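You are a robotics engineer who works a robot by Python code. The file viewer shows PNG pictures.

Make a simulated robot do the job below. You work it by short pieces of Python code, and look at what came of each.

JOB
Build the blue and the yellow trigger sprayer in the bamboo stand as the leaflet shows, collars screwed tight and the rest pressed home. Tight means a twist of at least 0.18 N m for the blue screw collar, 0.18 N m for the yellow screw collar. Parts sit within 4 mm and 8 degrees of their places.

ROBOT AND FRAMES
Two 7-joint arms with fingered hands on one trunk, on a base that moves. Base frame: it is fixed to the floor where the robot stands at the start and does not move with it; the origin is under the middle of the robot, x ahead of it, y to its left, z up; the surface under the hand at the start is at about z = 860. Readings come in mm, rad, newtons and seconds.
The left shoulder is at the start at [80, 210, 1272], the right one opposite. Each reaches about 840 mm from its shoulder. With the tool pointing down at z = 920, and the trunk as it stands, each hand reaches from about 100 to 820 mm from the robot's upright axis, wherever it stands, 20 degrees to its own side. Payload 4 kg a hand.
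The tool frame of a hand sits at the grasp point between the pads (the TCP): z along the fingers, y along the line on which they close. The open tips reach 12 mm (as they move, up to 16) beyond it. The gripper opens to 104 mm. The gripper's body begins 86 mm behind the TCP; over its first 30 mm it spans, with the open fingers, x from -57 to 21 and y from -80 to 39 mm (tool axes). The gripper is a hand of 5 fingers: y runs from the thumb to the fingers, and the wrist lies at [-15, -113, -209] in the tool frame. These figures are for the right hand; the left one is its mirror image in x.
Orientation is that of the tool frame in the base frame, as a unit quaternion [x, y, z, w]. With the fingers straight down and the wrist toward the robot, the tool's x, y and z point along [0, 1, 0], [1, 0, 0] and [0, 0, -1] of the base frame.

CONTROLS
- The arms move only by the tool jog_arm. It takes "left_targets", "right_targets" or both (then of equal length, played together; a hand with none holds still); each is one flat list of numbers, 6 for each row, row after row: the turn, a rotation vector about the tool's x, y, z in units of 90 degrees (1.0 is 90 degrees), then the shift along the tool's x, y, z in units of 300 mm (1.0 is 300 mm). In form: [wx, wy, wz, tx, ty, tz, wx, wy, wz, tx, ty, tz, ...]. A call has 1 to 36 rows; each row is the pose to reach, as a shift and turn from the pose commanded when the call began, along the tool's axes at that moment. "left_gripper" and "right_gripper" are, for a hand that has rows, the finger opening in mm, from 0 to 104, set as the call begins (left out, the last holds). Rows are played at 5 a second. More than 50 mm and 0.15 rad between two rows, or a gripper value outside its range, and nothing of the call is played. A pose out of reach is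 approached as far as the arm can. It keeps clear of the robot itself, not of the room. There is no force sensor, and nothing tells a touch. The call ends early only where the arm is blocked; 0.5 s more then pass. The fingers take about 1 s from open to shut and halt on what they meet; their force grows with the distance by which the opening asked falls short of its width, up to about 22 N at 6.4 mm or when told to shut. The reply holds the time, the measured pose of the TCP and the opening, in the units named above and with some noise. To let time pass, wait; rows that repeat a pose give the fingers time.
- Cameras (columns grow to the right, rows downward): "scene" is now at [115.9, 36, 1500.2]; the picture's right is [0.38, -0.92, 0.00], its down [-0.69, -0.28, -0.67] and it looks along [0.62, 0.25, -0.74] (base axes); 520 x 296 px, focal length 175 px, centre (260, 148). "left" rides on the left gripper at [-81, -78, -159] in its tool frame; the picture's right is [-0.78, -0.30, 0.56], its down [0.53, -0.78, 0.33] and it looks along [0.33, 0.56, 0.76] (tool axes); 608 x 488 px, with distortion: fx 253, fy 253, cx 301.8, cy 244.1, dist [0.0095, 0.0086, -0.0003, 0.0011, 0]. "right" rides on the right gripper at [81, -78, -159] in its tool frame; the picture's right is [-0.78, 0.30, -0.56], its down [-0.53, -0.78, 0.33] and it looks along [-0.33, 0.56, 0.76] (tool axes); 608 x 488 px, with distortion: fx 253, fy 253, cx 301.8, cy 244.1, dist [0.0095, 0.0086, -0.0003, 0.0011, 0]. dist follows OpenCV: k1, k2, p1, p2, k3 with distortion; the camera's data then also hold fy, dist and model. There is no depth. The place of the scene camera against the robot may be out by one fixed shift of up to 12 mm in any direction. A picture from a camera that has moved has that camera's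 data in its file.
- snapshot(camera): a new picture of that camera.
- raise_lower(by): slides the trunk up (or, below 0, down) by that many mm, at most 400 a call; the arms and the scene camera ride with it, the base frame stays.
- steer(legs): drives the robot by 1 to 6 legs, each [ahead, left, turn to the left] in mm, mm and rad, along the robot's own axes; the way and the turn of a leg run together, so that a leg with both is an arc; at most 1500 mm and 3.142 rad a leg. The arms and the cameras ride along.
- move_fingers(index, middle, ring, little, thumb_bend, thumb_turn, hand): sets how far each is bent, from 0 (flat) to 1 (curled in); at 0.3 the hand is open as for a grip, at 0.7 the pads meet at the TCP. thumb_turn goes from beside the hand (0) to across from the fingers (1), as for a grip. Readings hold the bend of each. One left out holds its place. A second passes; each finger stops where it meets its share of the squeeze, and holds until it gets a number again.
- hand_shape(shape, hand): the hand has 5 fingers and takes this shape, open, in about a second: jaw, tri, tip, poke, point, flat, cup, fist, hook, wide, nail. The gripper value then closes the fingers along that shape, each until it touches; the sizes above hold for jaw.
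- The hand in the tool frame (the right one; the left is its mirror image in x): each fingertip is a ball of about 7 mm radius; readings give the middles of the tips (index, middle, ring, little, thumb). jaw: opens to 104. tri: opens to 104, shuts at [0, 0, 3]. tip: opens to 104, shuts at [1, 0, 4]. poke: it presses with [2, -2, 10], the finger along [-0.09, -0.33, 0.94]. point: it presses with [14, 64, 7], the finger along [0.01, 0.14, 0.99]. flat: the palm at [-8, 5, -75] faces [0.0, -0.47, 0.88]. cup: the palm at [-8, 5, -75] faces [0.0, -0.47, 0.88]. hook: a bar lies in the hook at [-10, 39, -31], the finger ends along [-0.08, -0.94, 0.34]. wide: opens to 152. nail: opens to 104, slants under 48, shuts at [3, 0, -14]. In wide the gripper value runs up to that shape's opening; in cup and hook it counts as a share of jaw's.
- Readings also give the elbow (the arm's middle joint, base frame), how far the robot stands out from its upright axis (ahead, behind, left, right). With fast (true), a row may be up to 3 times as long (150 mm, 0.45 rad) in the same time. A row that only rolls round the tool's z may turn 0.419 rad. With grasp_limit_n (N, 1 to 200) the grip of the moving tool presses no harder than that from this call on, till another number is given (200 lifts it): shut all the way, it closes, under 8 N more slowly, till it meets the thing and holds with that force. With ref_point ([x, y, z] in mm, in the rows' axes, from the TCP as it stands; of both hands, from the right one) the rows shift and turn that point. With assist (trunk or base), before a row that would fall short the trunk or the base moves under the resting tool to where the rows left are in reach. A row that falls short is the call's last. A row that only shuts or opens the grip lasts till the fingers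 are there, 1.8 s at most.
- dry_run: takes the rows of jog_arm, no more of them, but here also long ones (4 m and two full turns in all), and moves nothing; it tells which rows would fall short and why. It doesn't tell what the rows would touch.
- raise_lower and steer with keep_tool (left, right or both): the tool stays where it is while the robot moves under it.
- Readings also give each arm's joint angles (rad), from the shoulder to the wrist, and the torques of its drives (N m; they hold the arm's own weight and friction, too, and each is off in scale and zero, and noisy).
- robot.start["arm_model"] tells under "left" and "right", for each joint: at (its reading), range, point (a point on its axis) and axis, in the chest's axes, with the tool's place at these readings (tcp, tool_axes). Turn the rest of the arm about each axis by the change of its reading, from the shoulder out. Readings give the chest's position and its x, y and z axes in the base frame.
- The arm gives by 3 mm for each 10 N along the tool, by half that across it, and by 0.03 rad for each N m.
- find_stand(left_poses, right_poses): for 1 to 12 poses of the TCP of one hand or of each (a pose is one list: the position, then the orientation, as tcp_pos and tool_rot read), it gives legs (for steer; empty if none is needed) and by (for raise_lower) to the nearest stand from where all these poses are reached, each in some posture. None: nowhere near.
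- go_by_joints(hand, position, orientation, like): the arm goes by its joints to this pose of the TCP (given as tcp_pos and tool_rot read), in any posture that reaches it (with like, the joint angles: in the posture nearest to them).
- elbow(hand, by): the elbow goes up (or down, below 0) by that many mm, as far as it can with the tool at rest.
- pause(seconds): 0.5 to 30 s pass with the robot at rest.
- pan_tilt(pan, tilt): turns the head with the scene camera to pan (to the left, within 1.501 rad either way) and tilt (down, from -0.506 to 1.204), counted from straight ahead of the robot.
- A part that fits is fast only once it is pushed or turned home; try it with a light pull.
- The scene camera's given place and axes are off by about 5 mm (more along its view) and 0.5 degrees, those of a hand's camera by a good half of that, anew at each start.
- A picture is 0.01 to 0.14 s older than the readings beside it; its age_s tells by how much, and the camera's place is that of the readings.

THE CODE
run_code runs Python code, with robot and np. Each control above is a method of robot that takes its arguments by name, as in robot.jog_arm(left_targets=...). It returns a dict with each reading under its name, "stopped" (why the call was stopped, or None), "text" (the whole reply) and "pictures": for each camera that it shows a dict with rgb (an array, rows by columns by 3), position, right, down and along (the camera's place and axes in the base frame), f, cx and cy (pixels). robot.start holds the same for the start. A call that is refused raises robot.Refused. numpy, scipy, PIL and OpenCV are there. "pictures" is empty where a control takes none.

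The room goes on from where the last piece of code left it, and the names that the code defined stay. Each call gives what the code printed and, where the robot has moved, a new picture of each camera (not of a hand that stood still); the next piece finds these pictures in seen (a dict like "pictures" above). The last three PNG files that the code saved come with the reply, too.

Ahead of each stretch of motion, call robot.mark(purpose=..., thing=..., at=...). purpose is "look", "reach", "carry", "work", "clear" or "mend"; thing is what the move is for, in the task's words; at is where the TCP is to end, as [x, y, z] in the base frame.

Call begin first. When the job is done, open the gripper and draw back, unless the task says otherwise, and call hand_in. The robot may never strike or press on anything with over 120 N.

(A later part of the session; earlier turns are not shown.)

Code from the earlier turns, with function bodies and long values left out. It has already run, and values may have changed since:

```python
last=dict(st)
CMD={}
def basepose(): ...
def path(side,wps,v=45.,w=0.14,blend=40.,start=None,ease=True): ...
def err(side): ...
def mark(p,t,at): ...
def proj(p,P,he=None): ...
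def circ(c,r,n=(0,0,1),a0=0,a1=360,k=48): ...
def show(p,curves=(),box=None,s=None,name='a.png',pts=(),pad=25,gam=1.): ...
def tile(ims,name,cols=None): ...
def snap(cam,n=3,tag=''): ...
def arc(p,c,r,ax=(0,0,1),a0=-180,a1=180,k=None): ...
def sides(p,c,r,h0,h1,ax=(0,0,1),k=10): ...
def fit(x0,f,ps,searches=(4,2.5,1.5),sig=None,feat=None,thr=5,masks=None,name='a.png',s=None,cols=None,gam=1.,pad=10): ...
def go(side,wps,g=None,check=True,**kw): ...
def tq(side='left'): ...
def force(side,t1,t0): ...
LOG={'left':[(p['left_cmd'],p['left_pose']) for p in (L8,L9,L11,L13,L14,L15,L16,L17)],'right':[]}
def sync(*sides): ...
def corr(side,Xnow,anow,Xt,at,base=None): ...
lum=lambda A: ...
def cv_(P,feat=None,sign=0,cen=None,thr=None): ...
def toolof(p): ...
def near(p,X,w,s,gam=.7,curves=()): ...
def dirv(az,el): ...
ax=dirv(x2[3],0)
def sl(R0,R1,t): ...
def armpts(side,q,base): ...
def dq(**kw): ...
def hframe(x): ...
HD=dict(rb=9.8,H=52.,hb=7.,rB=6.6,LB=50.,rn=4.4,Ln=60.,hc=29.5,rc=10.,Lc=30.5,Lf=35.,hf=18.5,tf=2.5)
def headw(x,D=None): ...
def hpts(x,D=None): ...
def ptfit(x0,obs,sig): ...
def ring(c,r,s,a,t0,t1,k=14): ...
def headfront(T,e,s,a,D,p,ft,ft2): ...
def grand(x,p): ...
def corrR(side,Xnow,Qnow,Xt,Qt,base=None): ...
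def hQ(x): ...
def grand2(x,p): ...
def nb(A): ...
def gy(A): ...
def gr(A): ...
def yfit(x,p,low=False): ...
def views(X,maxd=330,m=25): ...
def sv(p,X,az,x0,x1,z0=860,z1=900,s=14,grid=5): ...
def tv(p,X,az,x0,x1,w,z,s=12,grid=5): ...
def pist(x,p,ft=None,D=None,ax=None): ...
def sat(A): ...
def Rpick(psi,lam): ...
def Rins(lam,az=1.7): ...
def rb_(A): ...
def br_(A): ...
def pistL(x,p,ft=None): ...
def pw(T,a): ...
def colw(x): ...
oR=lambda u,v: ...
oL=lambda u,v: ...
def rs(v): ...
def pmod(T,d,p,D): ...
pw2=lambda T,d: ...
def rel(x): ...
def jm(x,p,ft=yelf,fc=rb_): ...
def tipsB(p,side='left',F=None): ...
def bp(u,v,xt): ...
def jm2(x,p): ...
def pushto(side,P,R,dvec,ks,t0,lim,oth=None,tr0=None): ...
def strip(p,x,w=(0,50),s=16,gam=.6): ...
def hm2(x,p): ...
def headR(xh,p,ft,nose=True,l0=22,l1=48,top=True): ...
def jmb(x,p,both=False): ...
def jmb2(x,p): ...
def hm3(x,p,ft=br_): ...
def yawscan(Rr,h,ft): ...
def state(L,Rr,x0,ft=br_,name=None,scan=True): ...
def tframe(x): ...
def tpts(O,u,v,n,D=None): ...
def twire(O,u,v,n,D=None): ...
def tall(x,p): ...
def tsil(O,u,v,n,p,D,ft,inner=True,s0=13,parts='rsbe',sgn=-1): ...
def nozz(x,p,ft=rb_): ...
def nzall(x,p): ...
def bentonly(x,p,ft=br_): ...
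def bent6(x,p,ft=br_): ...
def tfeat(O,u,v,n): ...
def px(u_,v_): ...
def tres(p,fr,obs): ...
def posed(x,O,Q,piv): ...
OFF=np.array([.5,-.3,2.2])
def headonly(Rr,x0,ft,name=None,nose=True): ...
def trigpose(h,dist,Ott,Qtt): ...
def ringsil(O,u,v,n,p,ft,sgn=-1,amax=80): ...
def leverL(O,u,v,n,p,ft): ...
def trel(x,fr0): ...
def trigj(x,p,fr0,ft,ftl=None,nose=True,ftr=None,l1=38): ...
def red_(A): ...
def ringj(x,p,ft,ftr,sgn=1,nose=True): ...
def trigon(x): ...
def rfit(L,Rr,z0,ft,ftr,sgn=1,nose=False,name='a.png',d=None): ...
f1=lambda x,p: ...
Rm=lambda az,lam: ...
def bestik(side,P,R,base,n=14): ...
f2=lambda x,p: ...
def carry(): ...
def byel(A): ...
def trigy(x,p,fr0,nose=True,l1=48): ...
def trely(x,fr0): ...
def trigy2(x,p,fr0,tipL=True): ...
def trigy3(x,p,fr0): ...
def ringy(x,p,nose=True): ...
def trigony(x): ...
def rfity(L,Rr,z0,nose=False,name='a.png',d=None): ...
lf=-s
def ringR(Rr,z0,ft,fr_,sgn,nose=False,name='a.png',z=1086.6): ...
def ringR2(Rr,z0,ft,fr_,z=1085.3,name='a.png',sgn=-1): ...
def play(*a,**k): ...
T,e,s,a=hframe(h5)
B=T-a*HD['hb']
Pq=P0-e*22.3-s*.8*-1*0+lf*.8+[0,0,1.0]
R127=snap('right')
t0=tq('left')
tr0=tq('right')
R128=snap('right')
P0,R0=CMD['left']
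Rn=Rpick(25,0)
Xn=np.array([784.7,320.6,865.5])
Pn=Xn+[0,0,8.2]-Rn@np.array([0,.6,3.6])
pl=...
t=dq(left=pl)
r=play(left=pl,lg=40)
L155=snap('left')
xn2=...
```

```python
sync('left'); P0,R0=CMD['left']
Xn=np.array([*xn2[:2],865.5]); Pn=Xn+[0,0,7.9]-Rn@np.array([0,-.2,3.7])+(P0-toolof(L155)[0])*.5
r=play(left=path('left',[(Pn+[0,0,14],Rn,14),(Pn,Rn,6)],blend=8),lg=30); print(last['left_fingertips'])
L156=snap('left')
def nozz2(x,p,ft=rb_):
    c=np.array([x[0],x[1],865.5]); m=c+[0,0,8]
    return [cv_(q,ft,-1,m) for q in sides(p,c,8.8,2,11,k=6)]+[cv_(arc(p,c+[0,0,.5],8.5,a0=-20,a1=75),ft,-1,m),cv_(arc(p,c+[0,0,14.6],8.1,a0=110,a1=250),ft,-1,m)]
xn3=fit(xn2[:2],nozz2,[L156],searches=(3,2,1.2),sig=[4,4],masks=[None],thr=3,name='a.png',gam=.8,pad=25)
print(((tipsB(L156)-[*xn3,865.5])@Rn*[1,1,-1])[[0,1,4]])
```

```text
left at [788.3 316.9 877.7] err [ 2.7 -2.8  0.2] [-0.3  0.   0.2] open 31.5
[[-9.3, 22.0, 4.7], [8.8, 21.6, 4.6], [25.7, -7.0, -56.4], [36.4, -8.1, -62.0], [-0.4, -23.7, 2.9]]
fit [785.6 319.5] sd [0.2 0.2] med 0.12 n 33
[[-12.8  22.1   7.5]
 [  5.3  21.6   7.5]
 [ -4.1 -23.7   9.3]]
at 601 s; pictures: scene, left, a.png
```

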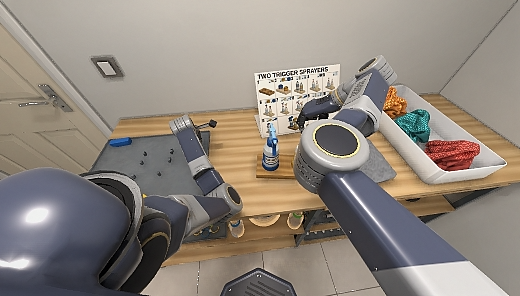

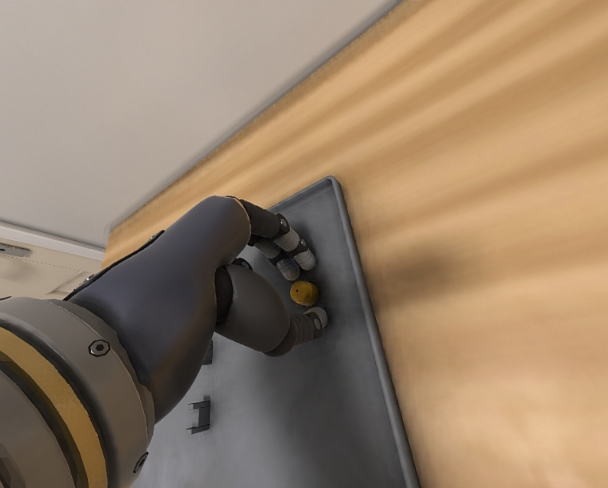

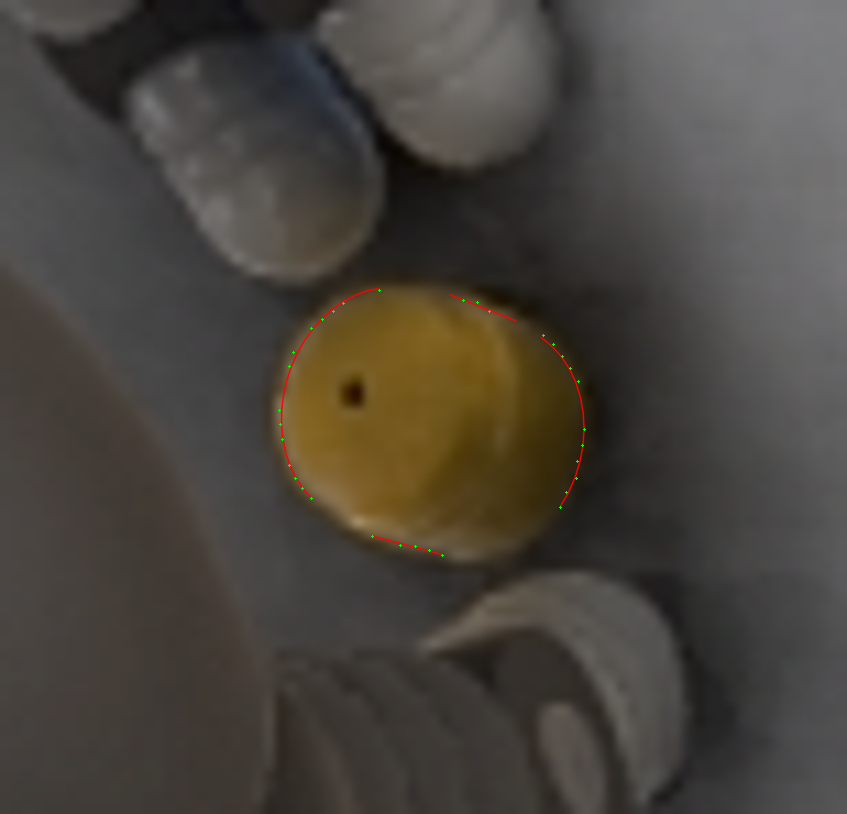

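```python
CMD['left']=(CMD['left'][0]+[3.0,-3.0,-.6],CMD['left'][1]); LOG['left']=[(CMD['left'],CMD['left'])]
Pn=CMD['left'][0]+Rn@np.array([3.7,.4,0])+[0,0,.2]
r=play(left=[(Pn,Rn)])
L157=snap('left')
xn4=fit(xn3,nozz2,[L157],searches=(3,2,1.2),sig=[4,4],masks=[None],thr=3,name=None)
Fk=((tipsB(L157)-[*xn4,865.5])@Rn*[1,1,-1])[[0,1,4]]; print(Fk)
assert abs(Fk[:2,0].mean())<1.6
r=play(left=[(Pn,Rn)],lg=0,grasp_limit_n=8); print(last['left_fingertips'])
L158=snap('left')
mark('carry','yellow nozzle',(622,-152,1078))
r=play(left=[(Pn+[0,0,z],Rn) for z in (3,10,22,32)]); print(last['left_fingertips'])
L159=snap('left'); R130=snap('right')
u0=proj(L158,[*xn4,873])[0]; box=tuple(np.r_[u0-32,u0+32].astype(int))
tile([show(p,box=box,s=8,name=None,gam=.6) for p in (L157,L158,L159)],'a.png',3)
```

```text
left at [786.3 319.7 877.5] err [-1.1 -0.6  0.4] [-0.2  0.1  0.2] open 31.5
fit [785.1 319.5] sd [0.2 0.2] med 0.08 n 32
[[ -9.7  21.6   7.9]
 [  8.4  21.2   8. ]
 [ -1.  -24.1   9.8]]
left at [786.3 319.6 877.7] err [-1.1 -0.7  0.6] [-0.1  0.1  0.2] open 11.0
[[-8.8, 8.3, 4.1], [8.0, 11.5, 2.8], [25.7, -7.0, -56.4], [36.4, -8.1, -62.0], [-0.1, -17.3, 3.7]]
left at [786.4 321.4 910.2] err [-1.   1.1  1.1] [-0.1  0.1  0.2] open 9.2
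[[-8.8, 9.2, 4.0], [8.4, 10.2, 3.7], [24.5, -6.5, -64.8], [37.2, -6.4, -69.7], [-0.1, -14.7, 2.6]]
at 604 s; pictures: scene, left, a.png
```

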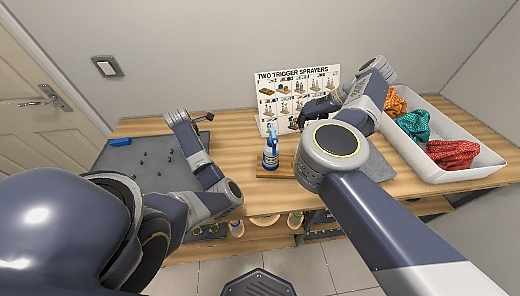

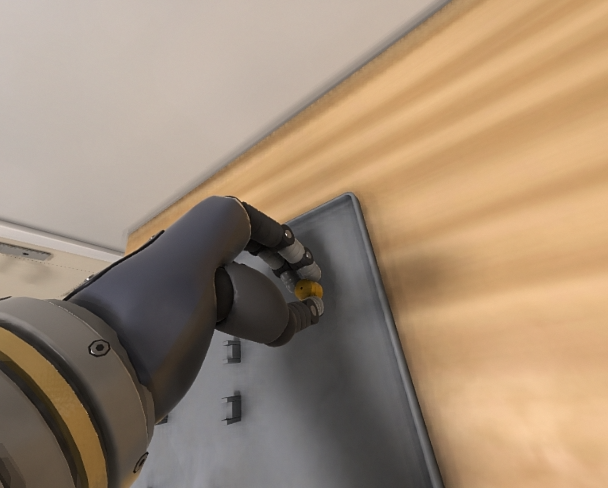

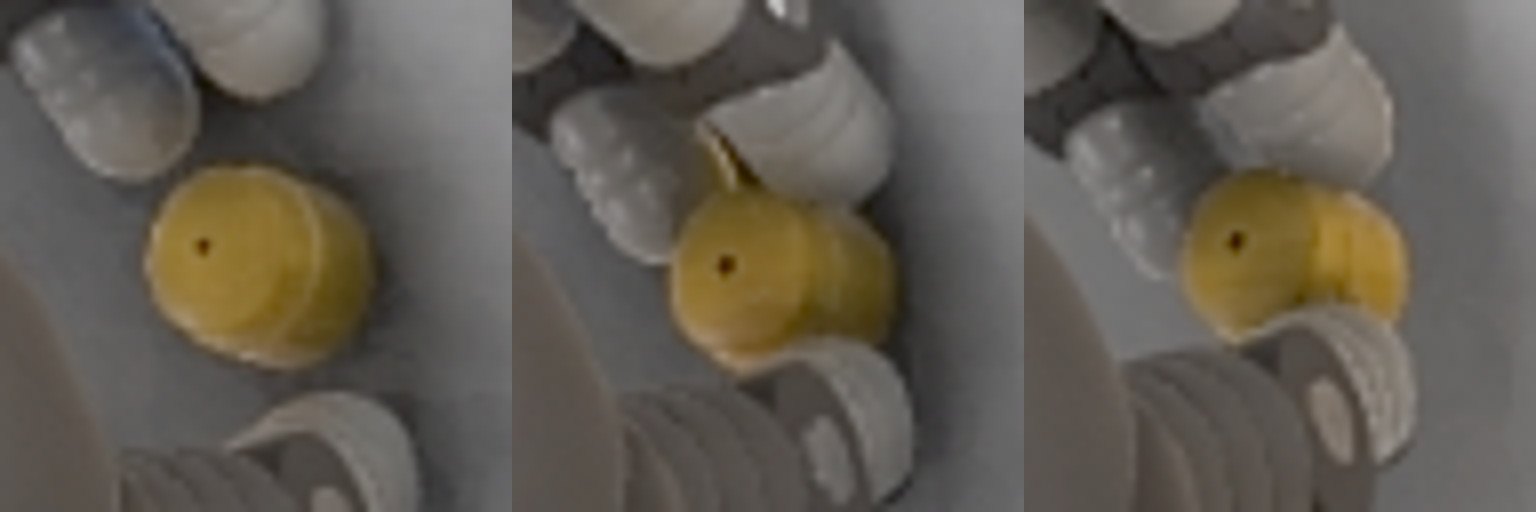

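```python
q6=ringR(R130,[700,-150,183,43.5,0,0],lum,byel,-1,z=1085.3,nose=True,name=None)
hn=np.r_[q6[0]-2,q6[1]-.5,1084.4,q6[2],0,0]; T,e,s,a=hframe(hn); B=T-a*HD['hb']
Rf=Rins(0,q6[2]-180); Nt=np.array([0,-.8,12.]); Pt=B+e*73-Rf@Nt
pl=path('left',[((760,280,975),sl(Rn,Rf,.1),30),((620,130,1060),sl(Rn,Rf,.7)),((570,-30,1078),Rf),((575,-130,1078),Rf,35),(Pt,Rf,18)],v=42,w=.12)
t=dq(left=pl+[(Pt-e*25,Rf)]); print(len(pl),t); assert t=='every row is in reach'
r=play(left=pl); print(last['left_fingertips'],last['left_elbow'])
L160=snap('left'); R131=snap('right')
def nzw(E,d): return [circ(E,8.8,d),circ(E-d*11.5,8.8,d),circ(E-d*14.8,8.1,d),(E-d*17)[None]]
P,R=toolof(L160); E0=P+R@Nt; d0=R[:,2]
tile([near(L160,E0+[10,0,-10],50,7,curves=nzw(E0,d0)+headw(hn)),near(R131,E0+[18,0,0],50,7,curves=nzw(E0+OFF+[2,0,-1.3],d0))],'a.png')
```

```text
fit [ 699.6 -148.1  182.2   43.2    3.2    0.6] sd [0.4 0.2 0.4 0.5 2.2 1.9] med 0.21 n 85
27 every row is in reach
left at [ 612.2 -151.4 1079.9] err [-0.5  1.3  1.5] [-0.2 -0.2 -0.1] open 9.8
[[-9.5, 10.1, 4.3], [9.0, 9.4, 3.4], [24.8, -3.8, -65.7], [37.0, -5.4, -70.9], [-0.1, -14.7, 2.6]] [256.1, 184.3, 965.2]
at 610 s; pictures: scene, left, a.png
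```

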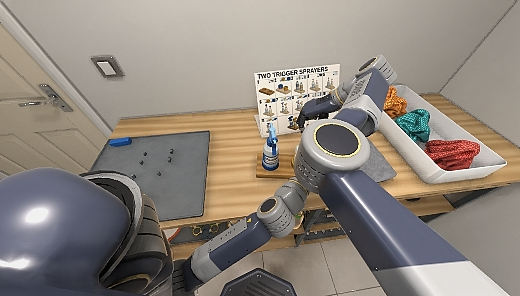

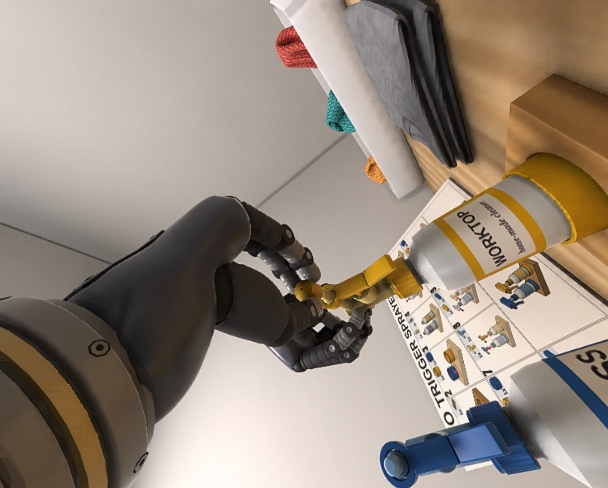

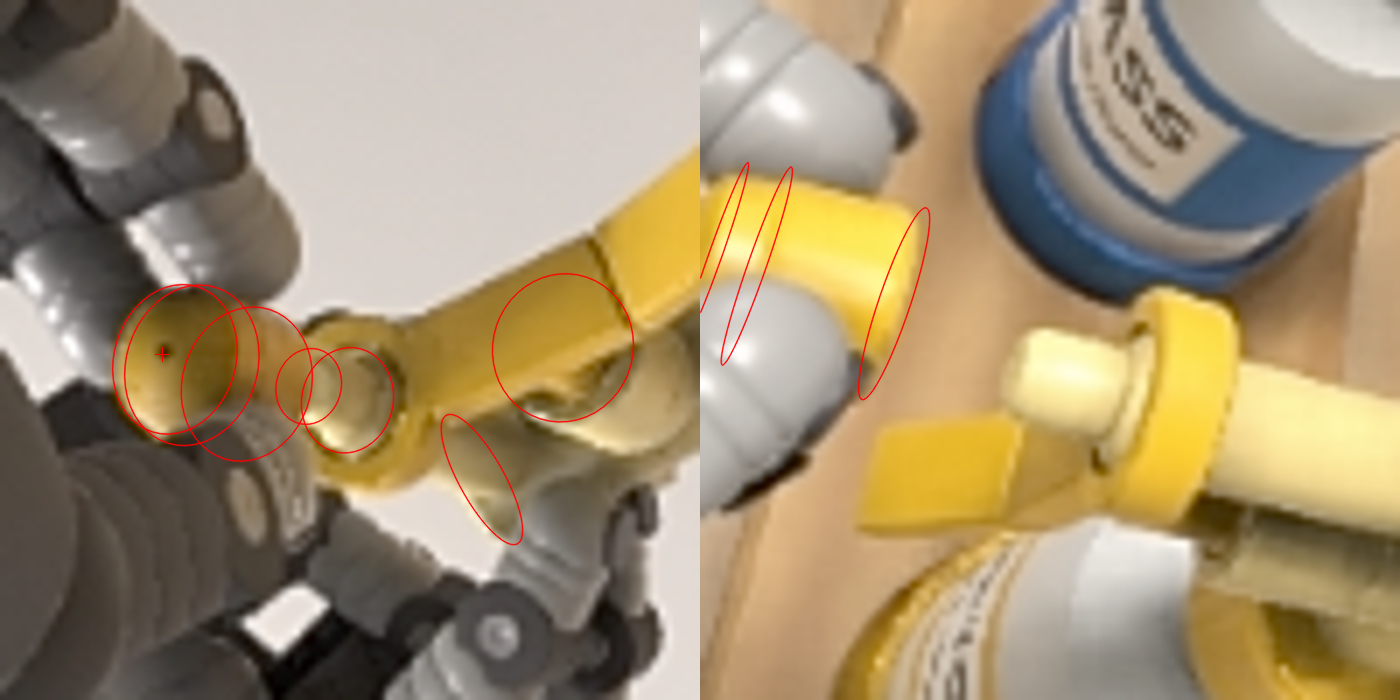

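```python
def nzj(x,p,ft,fh,fc,tip=True,ringL=True):
    "E(3) az el | head x y z yaw | right offset"
    off=(OFF+x[9:12]) if p['cam']=='right' else np.zeros(3)
    E=np.array(x[:3])+off; d=dirv(x[3],x[4]); m=E-d*8; h=np.r_[x[5:8]+off,x[8],0,0]; T,e,s,a=hframe(h); B=T-a*HD['hb']; O=B+e*43.6
    if p['cam']=='right':
        sd=sides(p,E,8.8,-10.5,-1.2,d,k=12); k=0 if (sd[0][0]-E)@s<(sd[1][0]-E)@s else 1
        o=[cv_(sd[k],ft,-1,m),cv_(arc(p,E-d*.2,8.5,d,a0=-70,a1=70),ft,-1,m-d*20)]
        return o+headR(h,p,fh,nose=tip,l1=38)+[cv_(arc(p,O,10.5,e,a0=-70,a1=70),ft,-1,O+e*30),cv_(arc(p,O+e*6.5,7.,e,a0=-60,a1=60),lum,0)]
    Ct=T-a*51.5; H=E-d*17; vv=p['position']-H; vv/=np.linalg.norm(vv)
    o=[cv_(arc(p,E-d*14.6,8.1,d,a0=100,a1=260),ft,-1,m),cv_(circ(H,.95,vv,k=12),lum,1,H)]+[cv_(q,ft,-1,m) for q in sides(p,E,8.8,-10.5,-1.2,d,k=8)]
    if ringL: o+=[cv_(arc(p,O+e*6.5,7.1,e,a0=-90,a1=90),lum,1,O+e*6.5),cv_(arc(p,O,10.6,e,a0=35,a1=110),ft,-1,O)]
    return o+[cv_(q,fc,-1,Ct-a*10) for q in sides(p,Ct,17.5,-18,-5,a,k=10)]+[cv_(arc(p,Ct-a*21.3,17.3,a,a0=-70,a1=70),fc,-1,Ct-a*10)]
def nrel(x):
    h=np.r_[x[5:9],0,0]; T,e,s,a=hframe(h); B=T-a*HD['hb']; E=np.array(x[:3]); d=dirv(x[3],x[4]); H=np.c_[-e,-s,a]
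    print('nozzle mouth rel barrel axis (in,left,up)',np.round((E-B)@H,1),'tilt (left,up)',np.round(np.degrees(d@H)[1:],1)); return E,d,B,e
sgn_=[2,2,2,5,5,3,3,1.5,4,2,2,2]
n1=fit(np.r_[E0,2,0,hn[:4]+[0,1,0,0],2,0,-1.3],lambda x,p:nzj(x,p,rb_,lum,rb_) if p['cam']=='left' else nzj(x,p,byel,lum,rb_),[L160,R131],searches=(3,2,1.3),sig=sgn_,masks=[None]*2,thr=3,name='a.png',gam=.7,s=8,cols=1)
nrel(n1);
```

```text
fit [ 625.8 -150.  1080.9    6.    -0.1  698.1 -148.8 1084.   182.9   -0.5   -1.5    1.7] sd [1.  0.6 0.7 1.8 2.3 1.  0.3 0.2 0.3 1.  0.6 1.3] med 0.18 n 173
nozzle mouth rel barrel axis (in,left,up) [-72.2   2.4   2.9] tilt (left,up) [ 3.2 -0.1]
at 610 s; pictures: a.png
```

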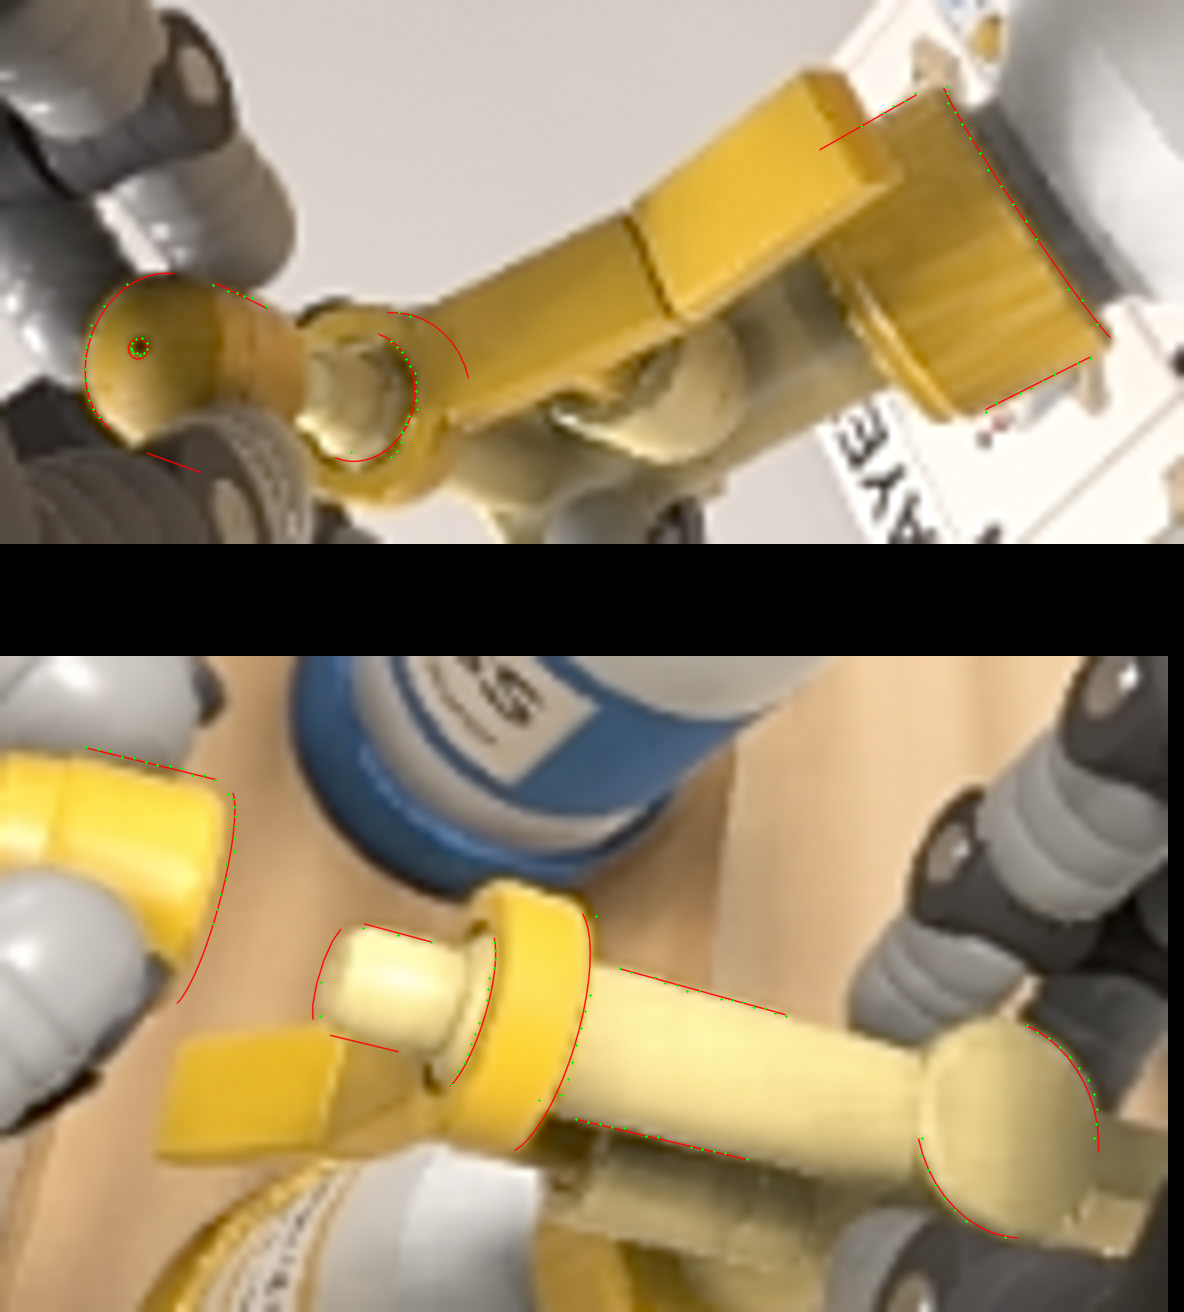

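```python
import inspect
E,d,B,e=nrel(n1); print(B,e,sgn_)
dm=d*.75+(-e)*.25; dm/=np.linalg.norm(dm)
P,R=corr('left',E,dm,B+e*63.5,-e); print(P, CMD['left'][0])
mark('carry','yellow nozzle',P+(-e)*12)
r=go('left',[(P,R)],v=5,w=.03)
print(err('left'),err('right'))
L161=snap('left'); R132=snap('right')
def nzfit(x0,Lp,Rp,col,name='a.png',**k):
    ft=rb_ if col=='y' else br_
    fL=lambda x,p: nzj(x,p,ft,lum if col=='y' else br_,ft,**k)
    fR=lambda x,p: nzj(x,p,byel if col=='y' else ft,lum if col=='y' else br_,ft,**k)
    return fit(x0,lambda x,p:(fL if p['cam']=='left' else fR)(x,p),[Lp,Rp],searches=(4,2.5,1.5),sig=sgn_,masks=[None,None],thr=3,name=name,gam=.8)
x0=n1.copy(); x0[:3]=B+e*63.5; x0[3]=3.5
n2=nzfit(x0,L161,R132,'y'); nrel(n2)
```

```text
nozzle mouth rel barrel axis (in,left,up) [-72.2   2.4   2.9] tilt (left,up) [ 3.2 -0.1]
[ 698.1 -148.8 1078. ] [-1.  -0.1  0. ] [2, 2, 2, 5, 5, 3, 3, 1.5, 4, 2, 2, 2]
[ 621.4 -154.2 1075.4] [ 612.7 -152.7 1078.4]
left at [ 621.  -152.9 1075.4] err [-0.4  1.3 -0. ] [-0.2  0.   0.1] open 9.8
(array([-0.4,  1.3, -0. ]), array([-0.2,  0. ,  0.1])) (array([ 1.8,  1.2, -0.3]), array([0.1, 0.2, 0.2]))
fit [ 634.5 -152.1 1077.2    3.4    0.7  699.  -148.9 1083.2  183.    -1.1   -1.2    2.3] sd [0.8 0.6 0.7 1.9 2.4 0.8 0.3 0.3 0.3 0.9 0.6 1.1] med 0.18 n 173
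nozzle mouth rel barrel axis (in,left,up) [-64.6   0.1   0. ] tilt (left,up) [0.4 0.7]
at 611 s; pictures: scene, left, a.png
```

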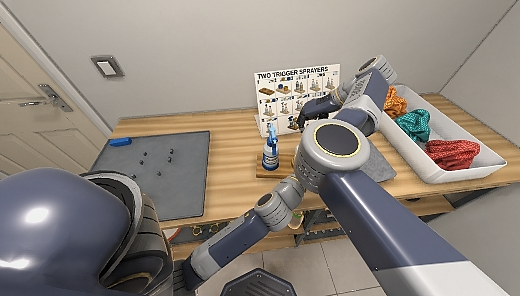

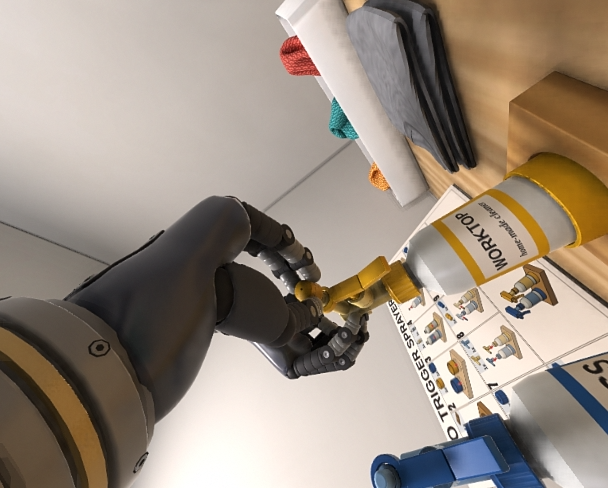

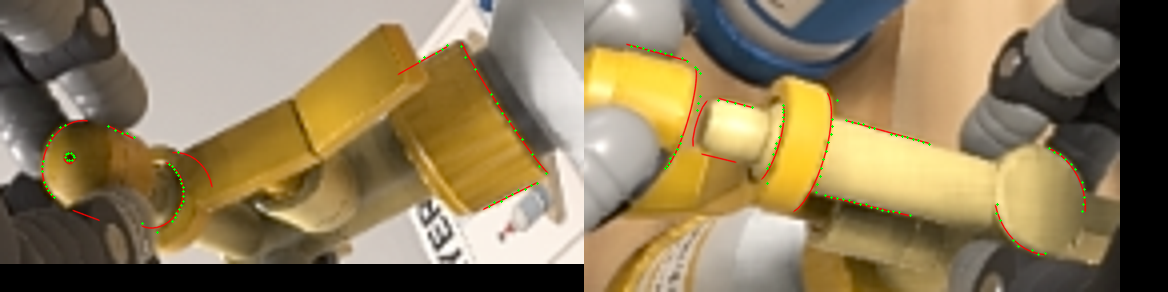

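```python
E,d,B,e=nrel(n2)
tL0=tq('left'); tR0=tq('right')
PL0,RL0=CMD['left']; PR0,RR0=CMD['right']
mark('carry','yellow nozzle',PL0-e*12.5)
r=go('left',[(PL0-e*12.5,None)],v=3.5)
print(force('left',tq('left'),tL0),force('right',tq('right'),tR0),err('right'))
L162=snap('left'); R133=snap('right')
x0=n2.copy(); x0[:3]=E-e*12.5
n3=nzfit(x0,L162,R133,'y',tip=False); nrel(n3)
```

```text
nozzle mouth rel barrel axis (in,left,up) [-64.6   0.1   0. ] tilt (left,up) [0.4 0.7]
left at [ 629.4 -154.3 1075.3] err [-4.5 -0.8 -0.1] [-0.4 -0.1 -0.1] open 9.9
[9.  1.2 0.8] [-5.6 -0.6  0.7] (array([ 4. ,  1.6, -0.5]), array([0. , 0. , 0.1]))
fit [ 644.6 -151.  1076.8   10.4    0.1  698.5 -148.6 1084.3  183.4    1.    -0.5    3.1] sd [1.1 1.2 0.9 6.2 3.3 1.1 0.4 0.2 0.3 1.2 0.7 1.3] med 0.19 n 133
nozzle mouth rel barrel axis (in,left,up) [-53.9   0.8  -1.4] tilt (left,up) [7.  0.1]
at 612 s; pictures: scene, left, a.png
```

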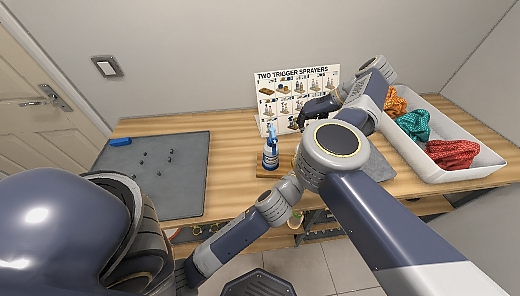

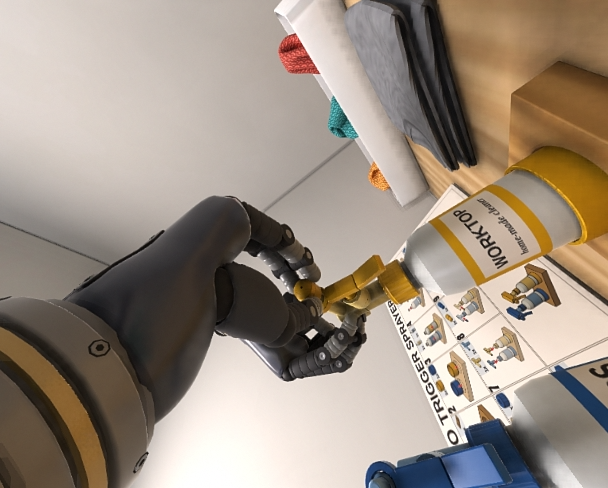

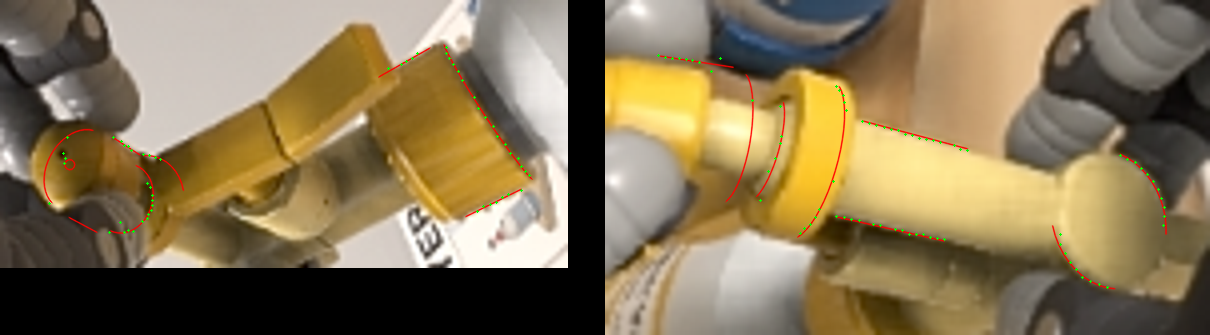

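```python
x0=n2.copy(); x0[:3]=E-e*6; x0[5]+=1.5
n3=nzfit(x0,L162,R133,'y',tip=False); nrel(n3)
E3,d3,B3,e3=nrel(n3)
tile([show(p,[],box=b,s=11,name=None,gam=.8) for p in (R132,R133) for b in [tuple(int(v) for v in np.r_[proj(R132,E+[2,0,2])[0]-[35,28],proj(R132,E+[2,0,2])[0]+[35,28]])]],'b.png')
```

```text
fit [ 639.  -151.7 1077.2    7.2    8.3  698.  -148.6 1084.1  183.2    3.5    0.2    1.1] sd [1.  0.7 0.7 2.  2.5 1.1 0.4 0.3 0.4 1.1 0.6 1.1] med 0.2 n 175
nozzle mouth rel barrel axis (in,left,up) [-59.1   0.1  -0.9] tilt (left,up) [4.  8.2]
nozzle mouth rel barrel axis (in,left,up) [-59.1   0.1  -0.9] tilt (left,up) [4.  8.2]
at 612 s; pictures: a.png, b.png
```

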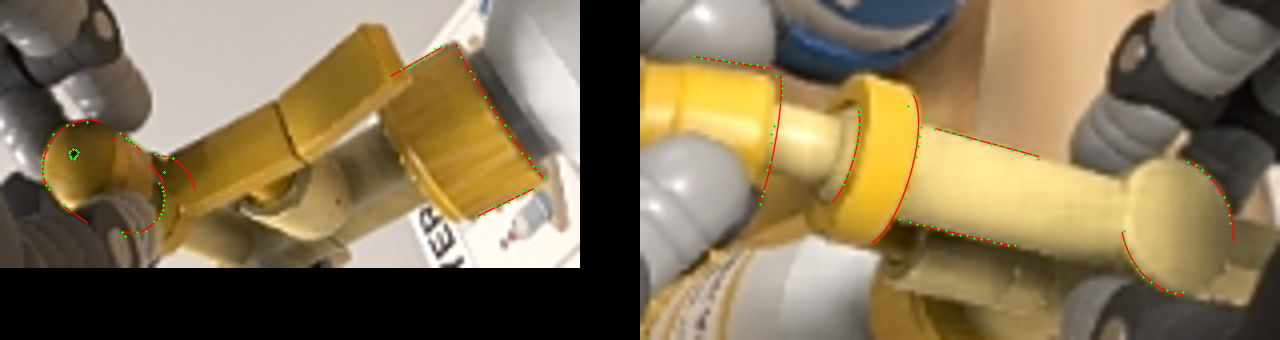

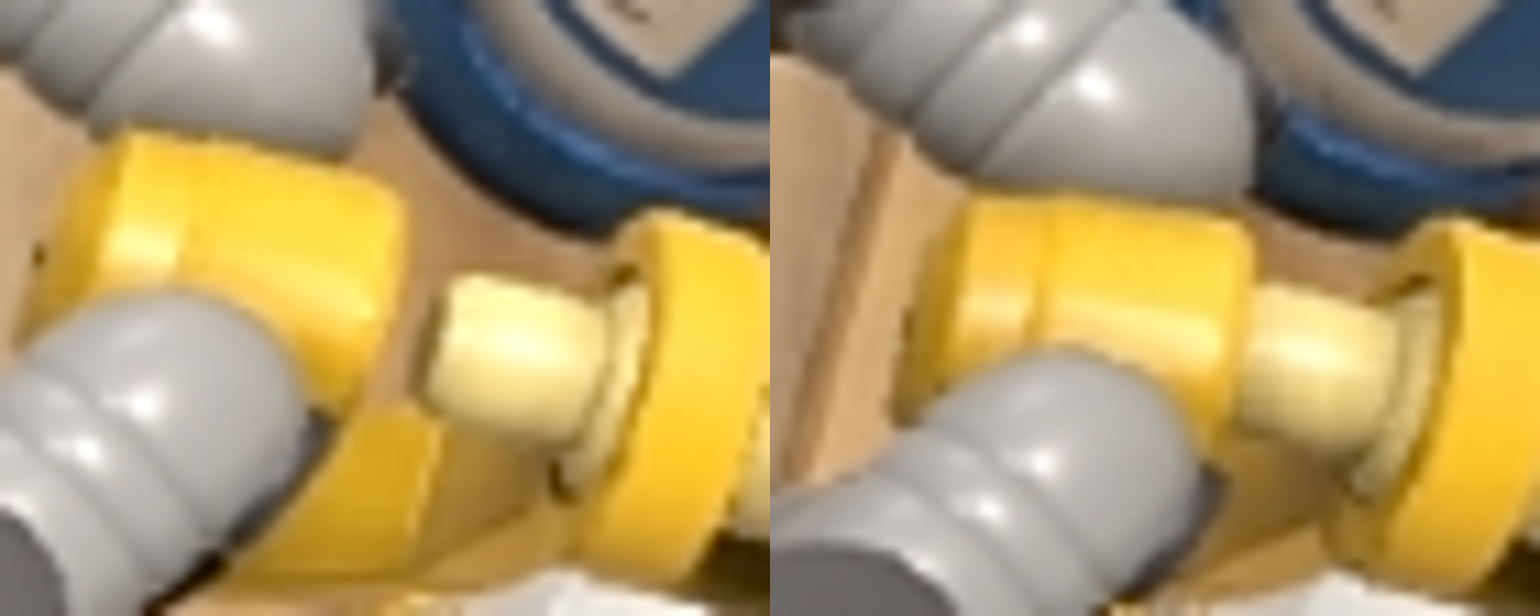

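```python
for p in (L161,R132):
    v=E-p['position']; print(p['cam'],np.linalg.norm(v),v/np.linalg.norm(v))
def ov(x,p):
    off=(OFF+x[9:12]) if p['cam']=='right' else np.zeros(3)
    E=np.array(x[:3])+off; d=dirv(x[3],x[4]); h=np.r_[x[5:8]+off,x[8],0,0]; T,e,s,a=hframe(h); B=T-a*HD['hb']
    return [circ(E,8.8,d),circ(B+e*51.4,6.5,e),circ(B+e*51.4,4.5,e),circ(B+e*61,4.5,e),circ(B+e*50.1,10.7,e)]
c=proj(L161,E)[0]; b=tuple(int(v) for v in np.r_[c-[28,24],c+[28,24]])
tile([show(L160,[],box=b,s=9,name=None,gam=.55),show(L161,[],box=b,s=9,name=None,gam=.55),show(L162,[],box=b,s=9,name=None,gam=.55),show(L160,ov(n1,L160),box=b,s=9,name=None,gam=.55),show(L161,ov(n2,L161),box=b,s=9,name=None,gam=.55),show(L162,ov(n3,L162),box=b,s=9,name=None,gam=.55)],'a.png',3)
c=proj(R131,n1[:3]+OFF)[0]; b=tuple(int(v) for v in np.r_[c-[35,28],c+[35,28]])
tile([show(R131,[],box=b,s=10,name=None,gam=.8),show(R130,[],box=b,s=10,name=None,gam=.8)],'b.png')
```

```text
left 206.29861340087874 [ 0.8 -0.4  0.4]
right 172.60676733831573 [ 0.2  0.3 -0.9]
at 612 s; pictures: a.png, b.png
```

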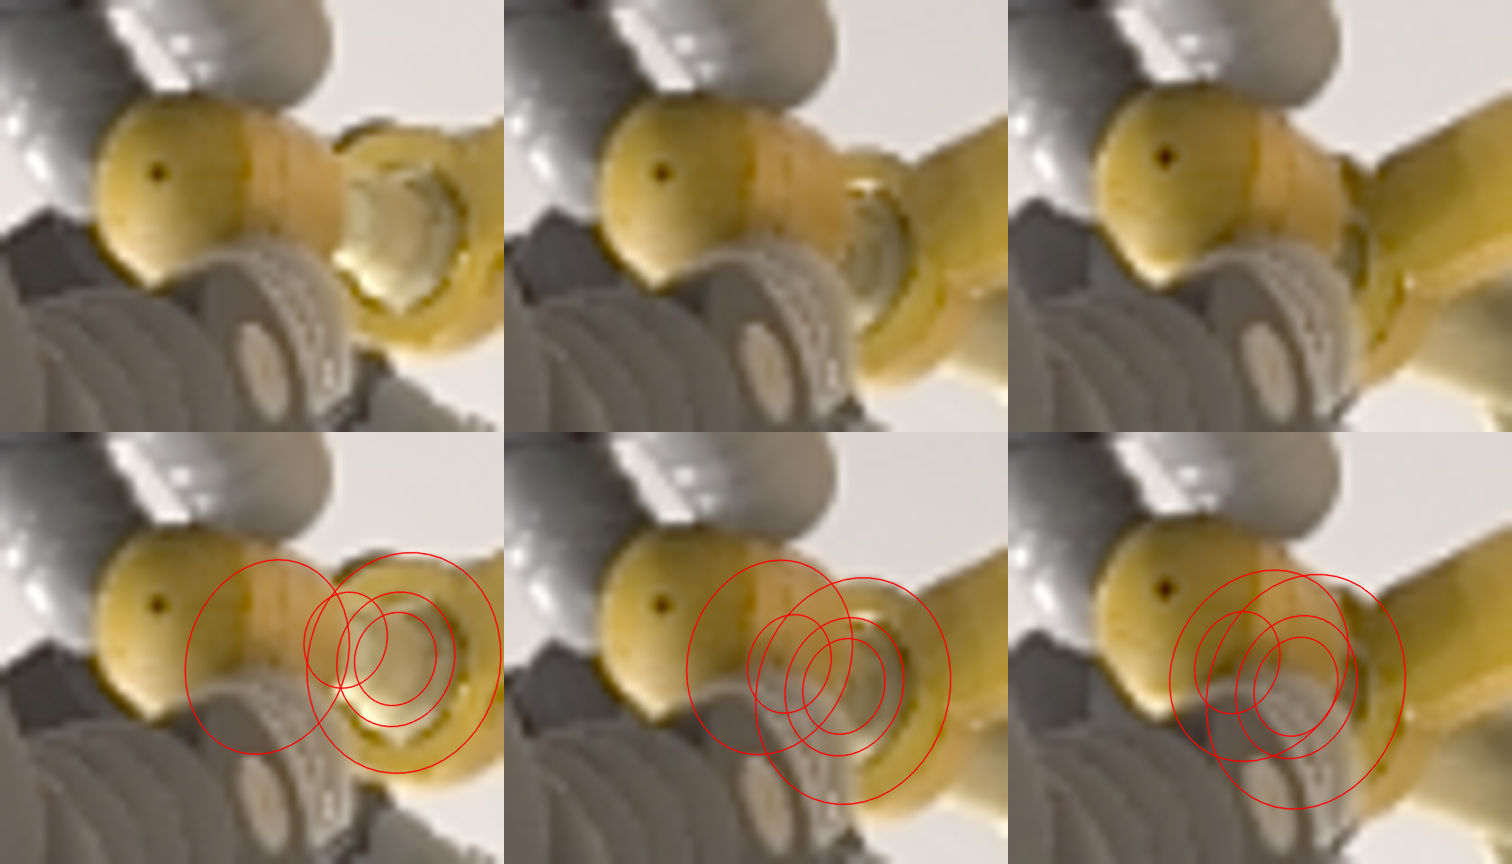

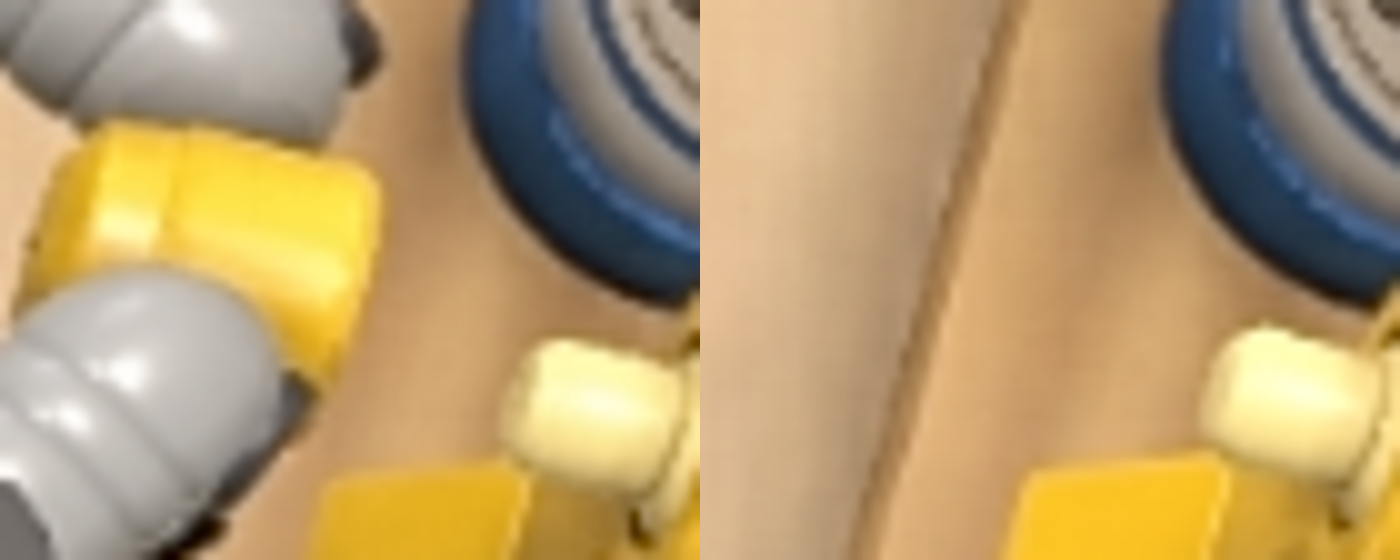

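```python
P,R=CMD['left']
mark('mend','yellow nozzle',P+[-8,1,0.3])
r=go('left',[(P+[-8,1.,0.3],None)],v=4)
print(force('left',tq('left'),tL0),force('right',tq('right'),tR0),err('right'))
L163=snap('left'); R134=snap('right')
x0=n3.copy(); x0[:3]+=[-3,0.5,0.5]; x0[3:5]=[7,3]; x0[9:12]=n2[9:12]
n4=nzfit(x0,L163,R134,'y',tip=False); nrel(n4)
bb=tuple(int(v) for v in np.r_[proj(R132,E+[2,0,2])[0]-[35,28],proj(R132,E+[2,0,2])[0]+[35,28]])
c=proj(L161,E)[0]; bl=tuple(int(v) for v in np.r_[c-[35,28],c+[35,28]])
tile([show(R134,[],box=bb,s=11,name=None,gam=.8),show(L163,[],box=bl,s=11,name=None,gam=.55)],'b.png')
```

```text
left at [ 624.3 -151.2 1076. ] err [-1.6  1.3  0.3] [-0.4  0.1  0.1] open 9.6
[ 0.3 -1.   0.2] [ 0.5 -0.5  0. ] (array([ 1.4,  1.9, -1.5]), array([0. , 0.1, 0.1]))
fit [ 638.5 -150.5 1078.     5.7    4.5  698.4 -149.  1083.9  182.6   -1.2   -0.4    2.2] sd [0.8 0.7 0.8 2.1 2.8 0.9 0.4 0.2 0.3 0.9 0.5 0.9] med 0.19 n 162
nozzle mouth rel barrel axis (in,left,up) [-59.9   1.2   0.1] tilt (left,up) [3.1 4.5]
at 614 s; pictures: scene, left, a.png, b.png
```

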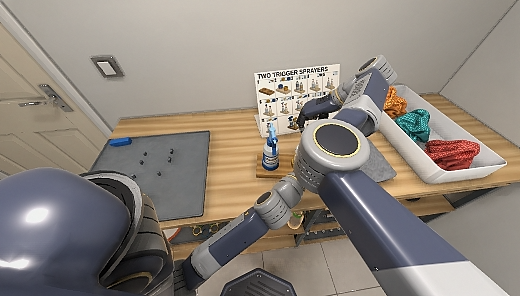

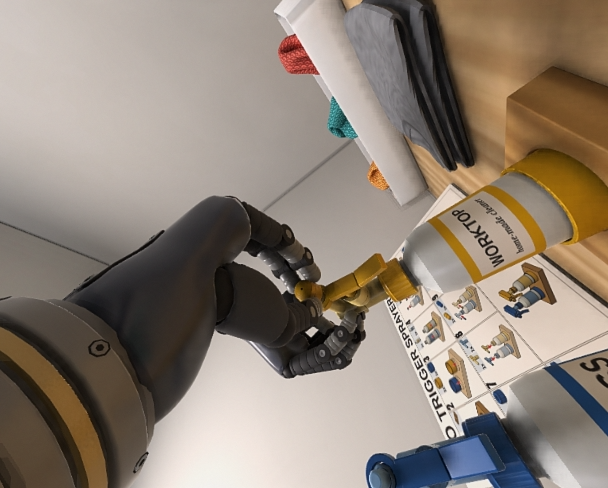

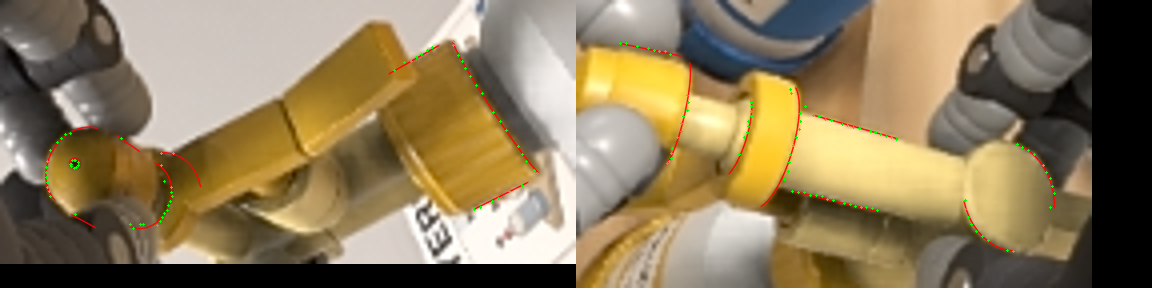

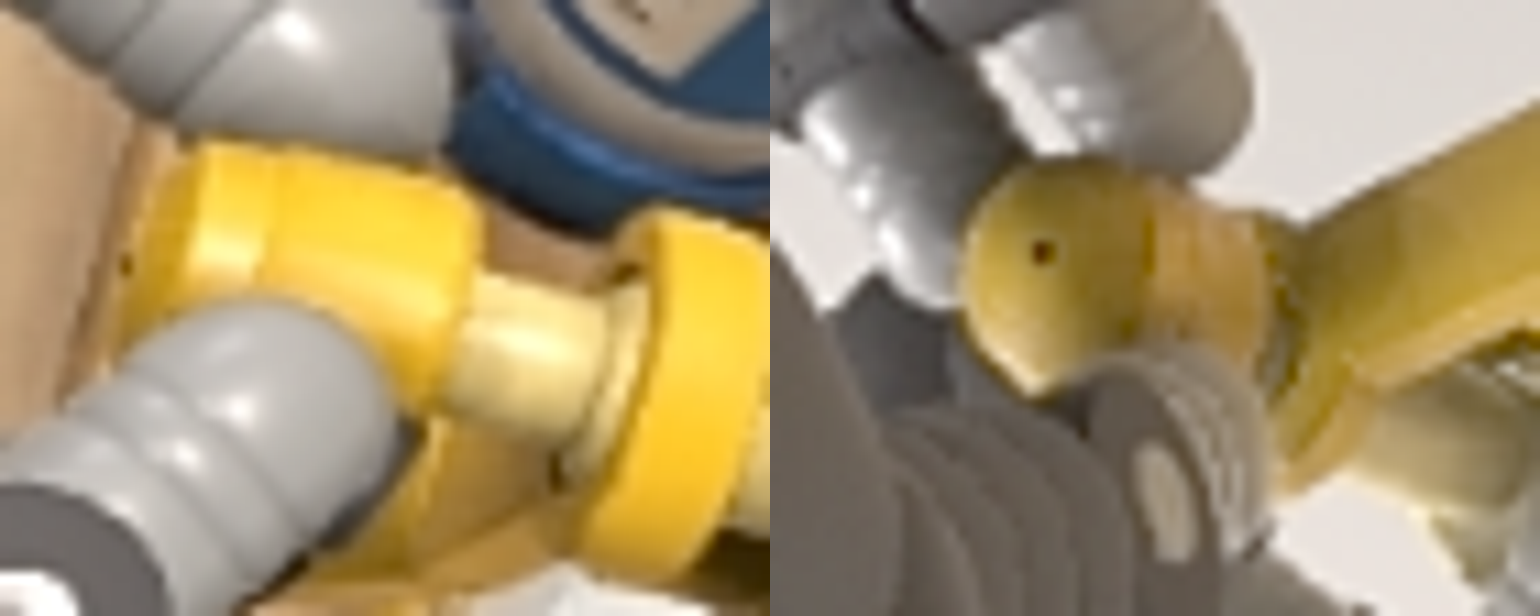

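```python
from scipy.ndimage import map_coordinates
import matplotlib; matplotlib.use('Agg'); import matplotlib.pyplot as plt
fig,ax=plt.subplots(3,2,figsize=(14,10))
for k,(x,p) in enumerate([(n1,L160),(n2,L161),(n4,L163)]):
    h=np.r_[x[5:9],0,0]; T,e_,s_,a_=hframe(h); B_=T-a_*HD['hb']; E_=np.array(x[:3]); d_=dirv(x[3],x[4])
    for j,(C,rr,axd,nm) in enumerate([(E_,8.8,d_,'mouth'),(B_+e_*50.1,6.8,e_,'gap')]):
        A=arc(p,C,rr,axd,a0=-35,a1=35,k=15); U=proj(p,A); Uc=proj(p,C)[0]
        # choose side toward image right
        if U[:,0].mean()<Uc[0]: A=arc(p,C,rr,axd,a0=145,a1=215,k=15); U=proj(p,A)
        Tg=np.gradient(U,axis=0); N=np.c_[Tg[:,1],-Tg[:,0]]; N/=np.linalg.norm(N,axis=1)[:,None]; N*=np.sign(((U-Uc)*N).sum(1))[:,None]
        ts=np.arange(-5,5.01,.2)
        for ch,col in enumerate('rgb'):
            pr=[map_coordinates(p['rgb'][...,ch].astype(float),[(U+N*t)[:,1],(U+N*t)[:,0]],order=3).mean() for t in ts]; ax[k,j].plot(ts,pr,col)
        ax[k,j].axvline(0); ax[k,j].set_title(nm+' %s'%np.round(N.mean(0),2)); ax[k,j].grid()
    J=np.array([proj(p,E_+v)[0]-proj(p,E_)[0] for v in np.eye(3)]); print(np.round(J*10)/10, np.round(J@N.mean(0)*100))
plt.tight_layout(); plt.savefig('a.png',dpi=80)
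```

```text
Traceback (most recent call last):
  File "code323", line 2, in <module>
    import matplotlib; matplotlib.use('Agg'); import matplotlib.pyplot as plt
    ^^^^^^^^^^^^^^^^^
ModuleNotFoundError: No module named 'matplotlib'
at 614 s; pictures: none, as the robot has not moved
```

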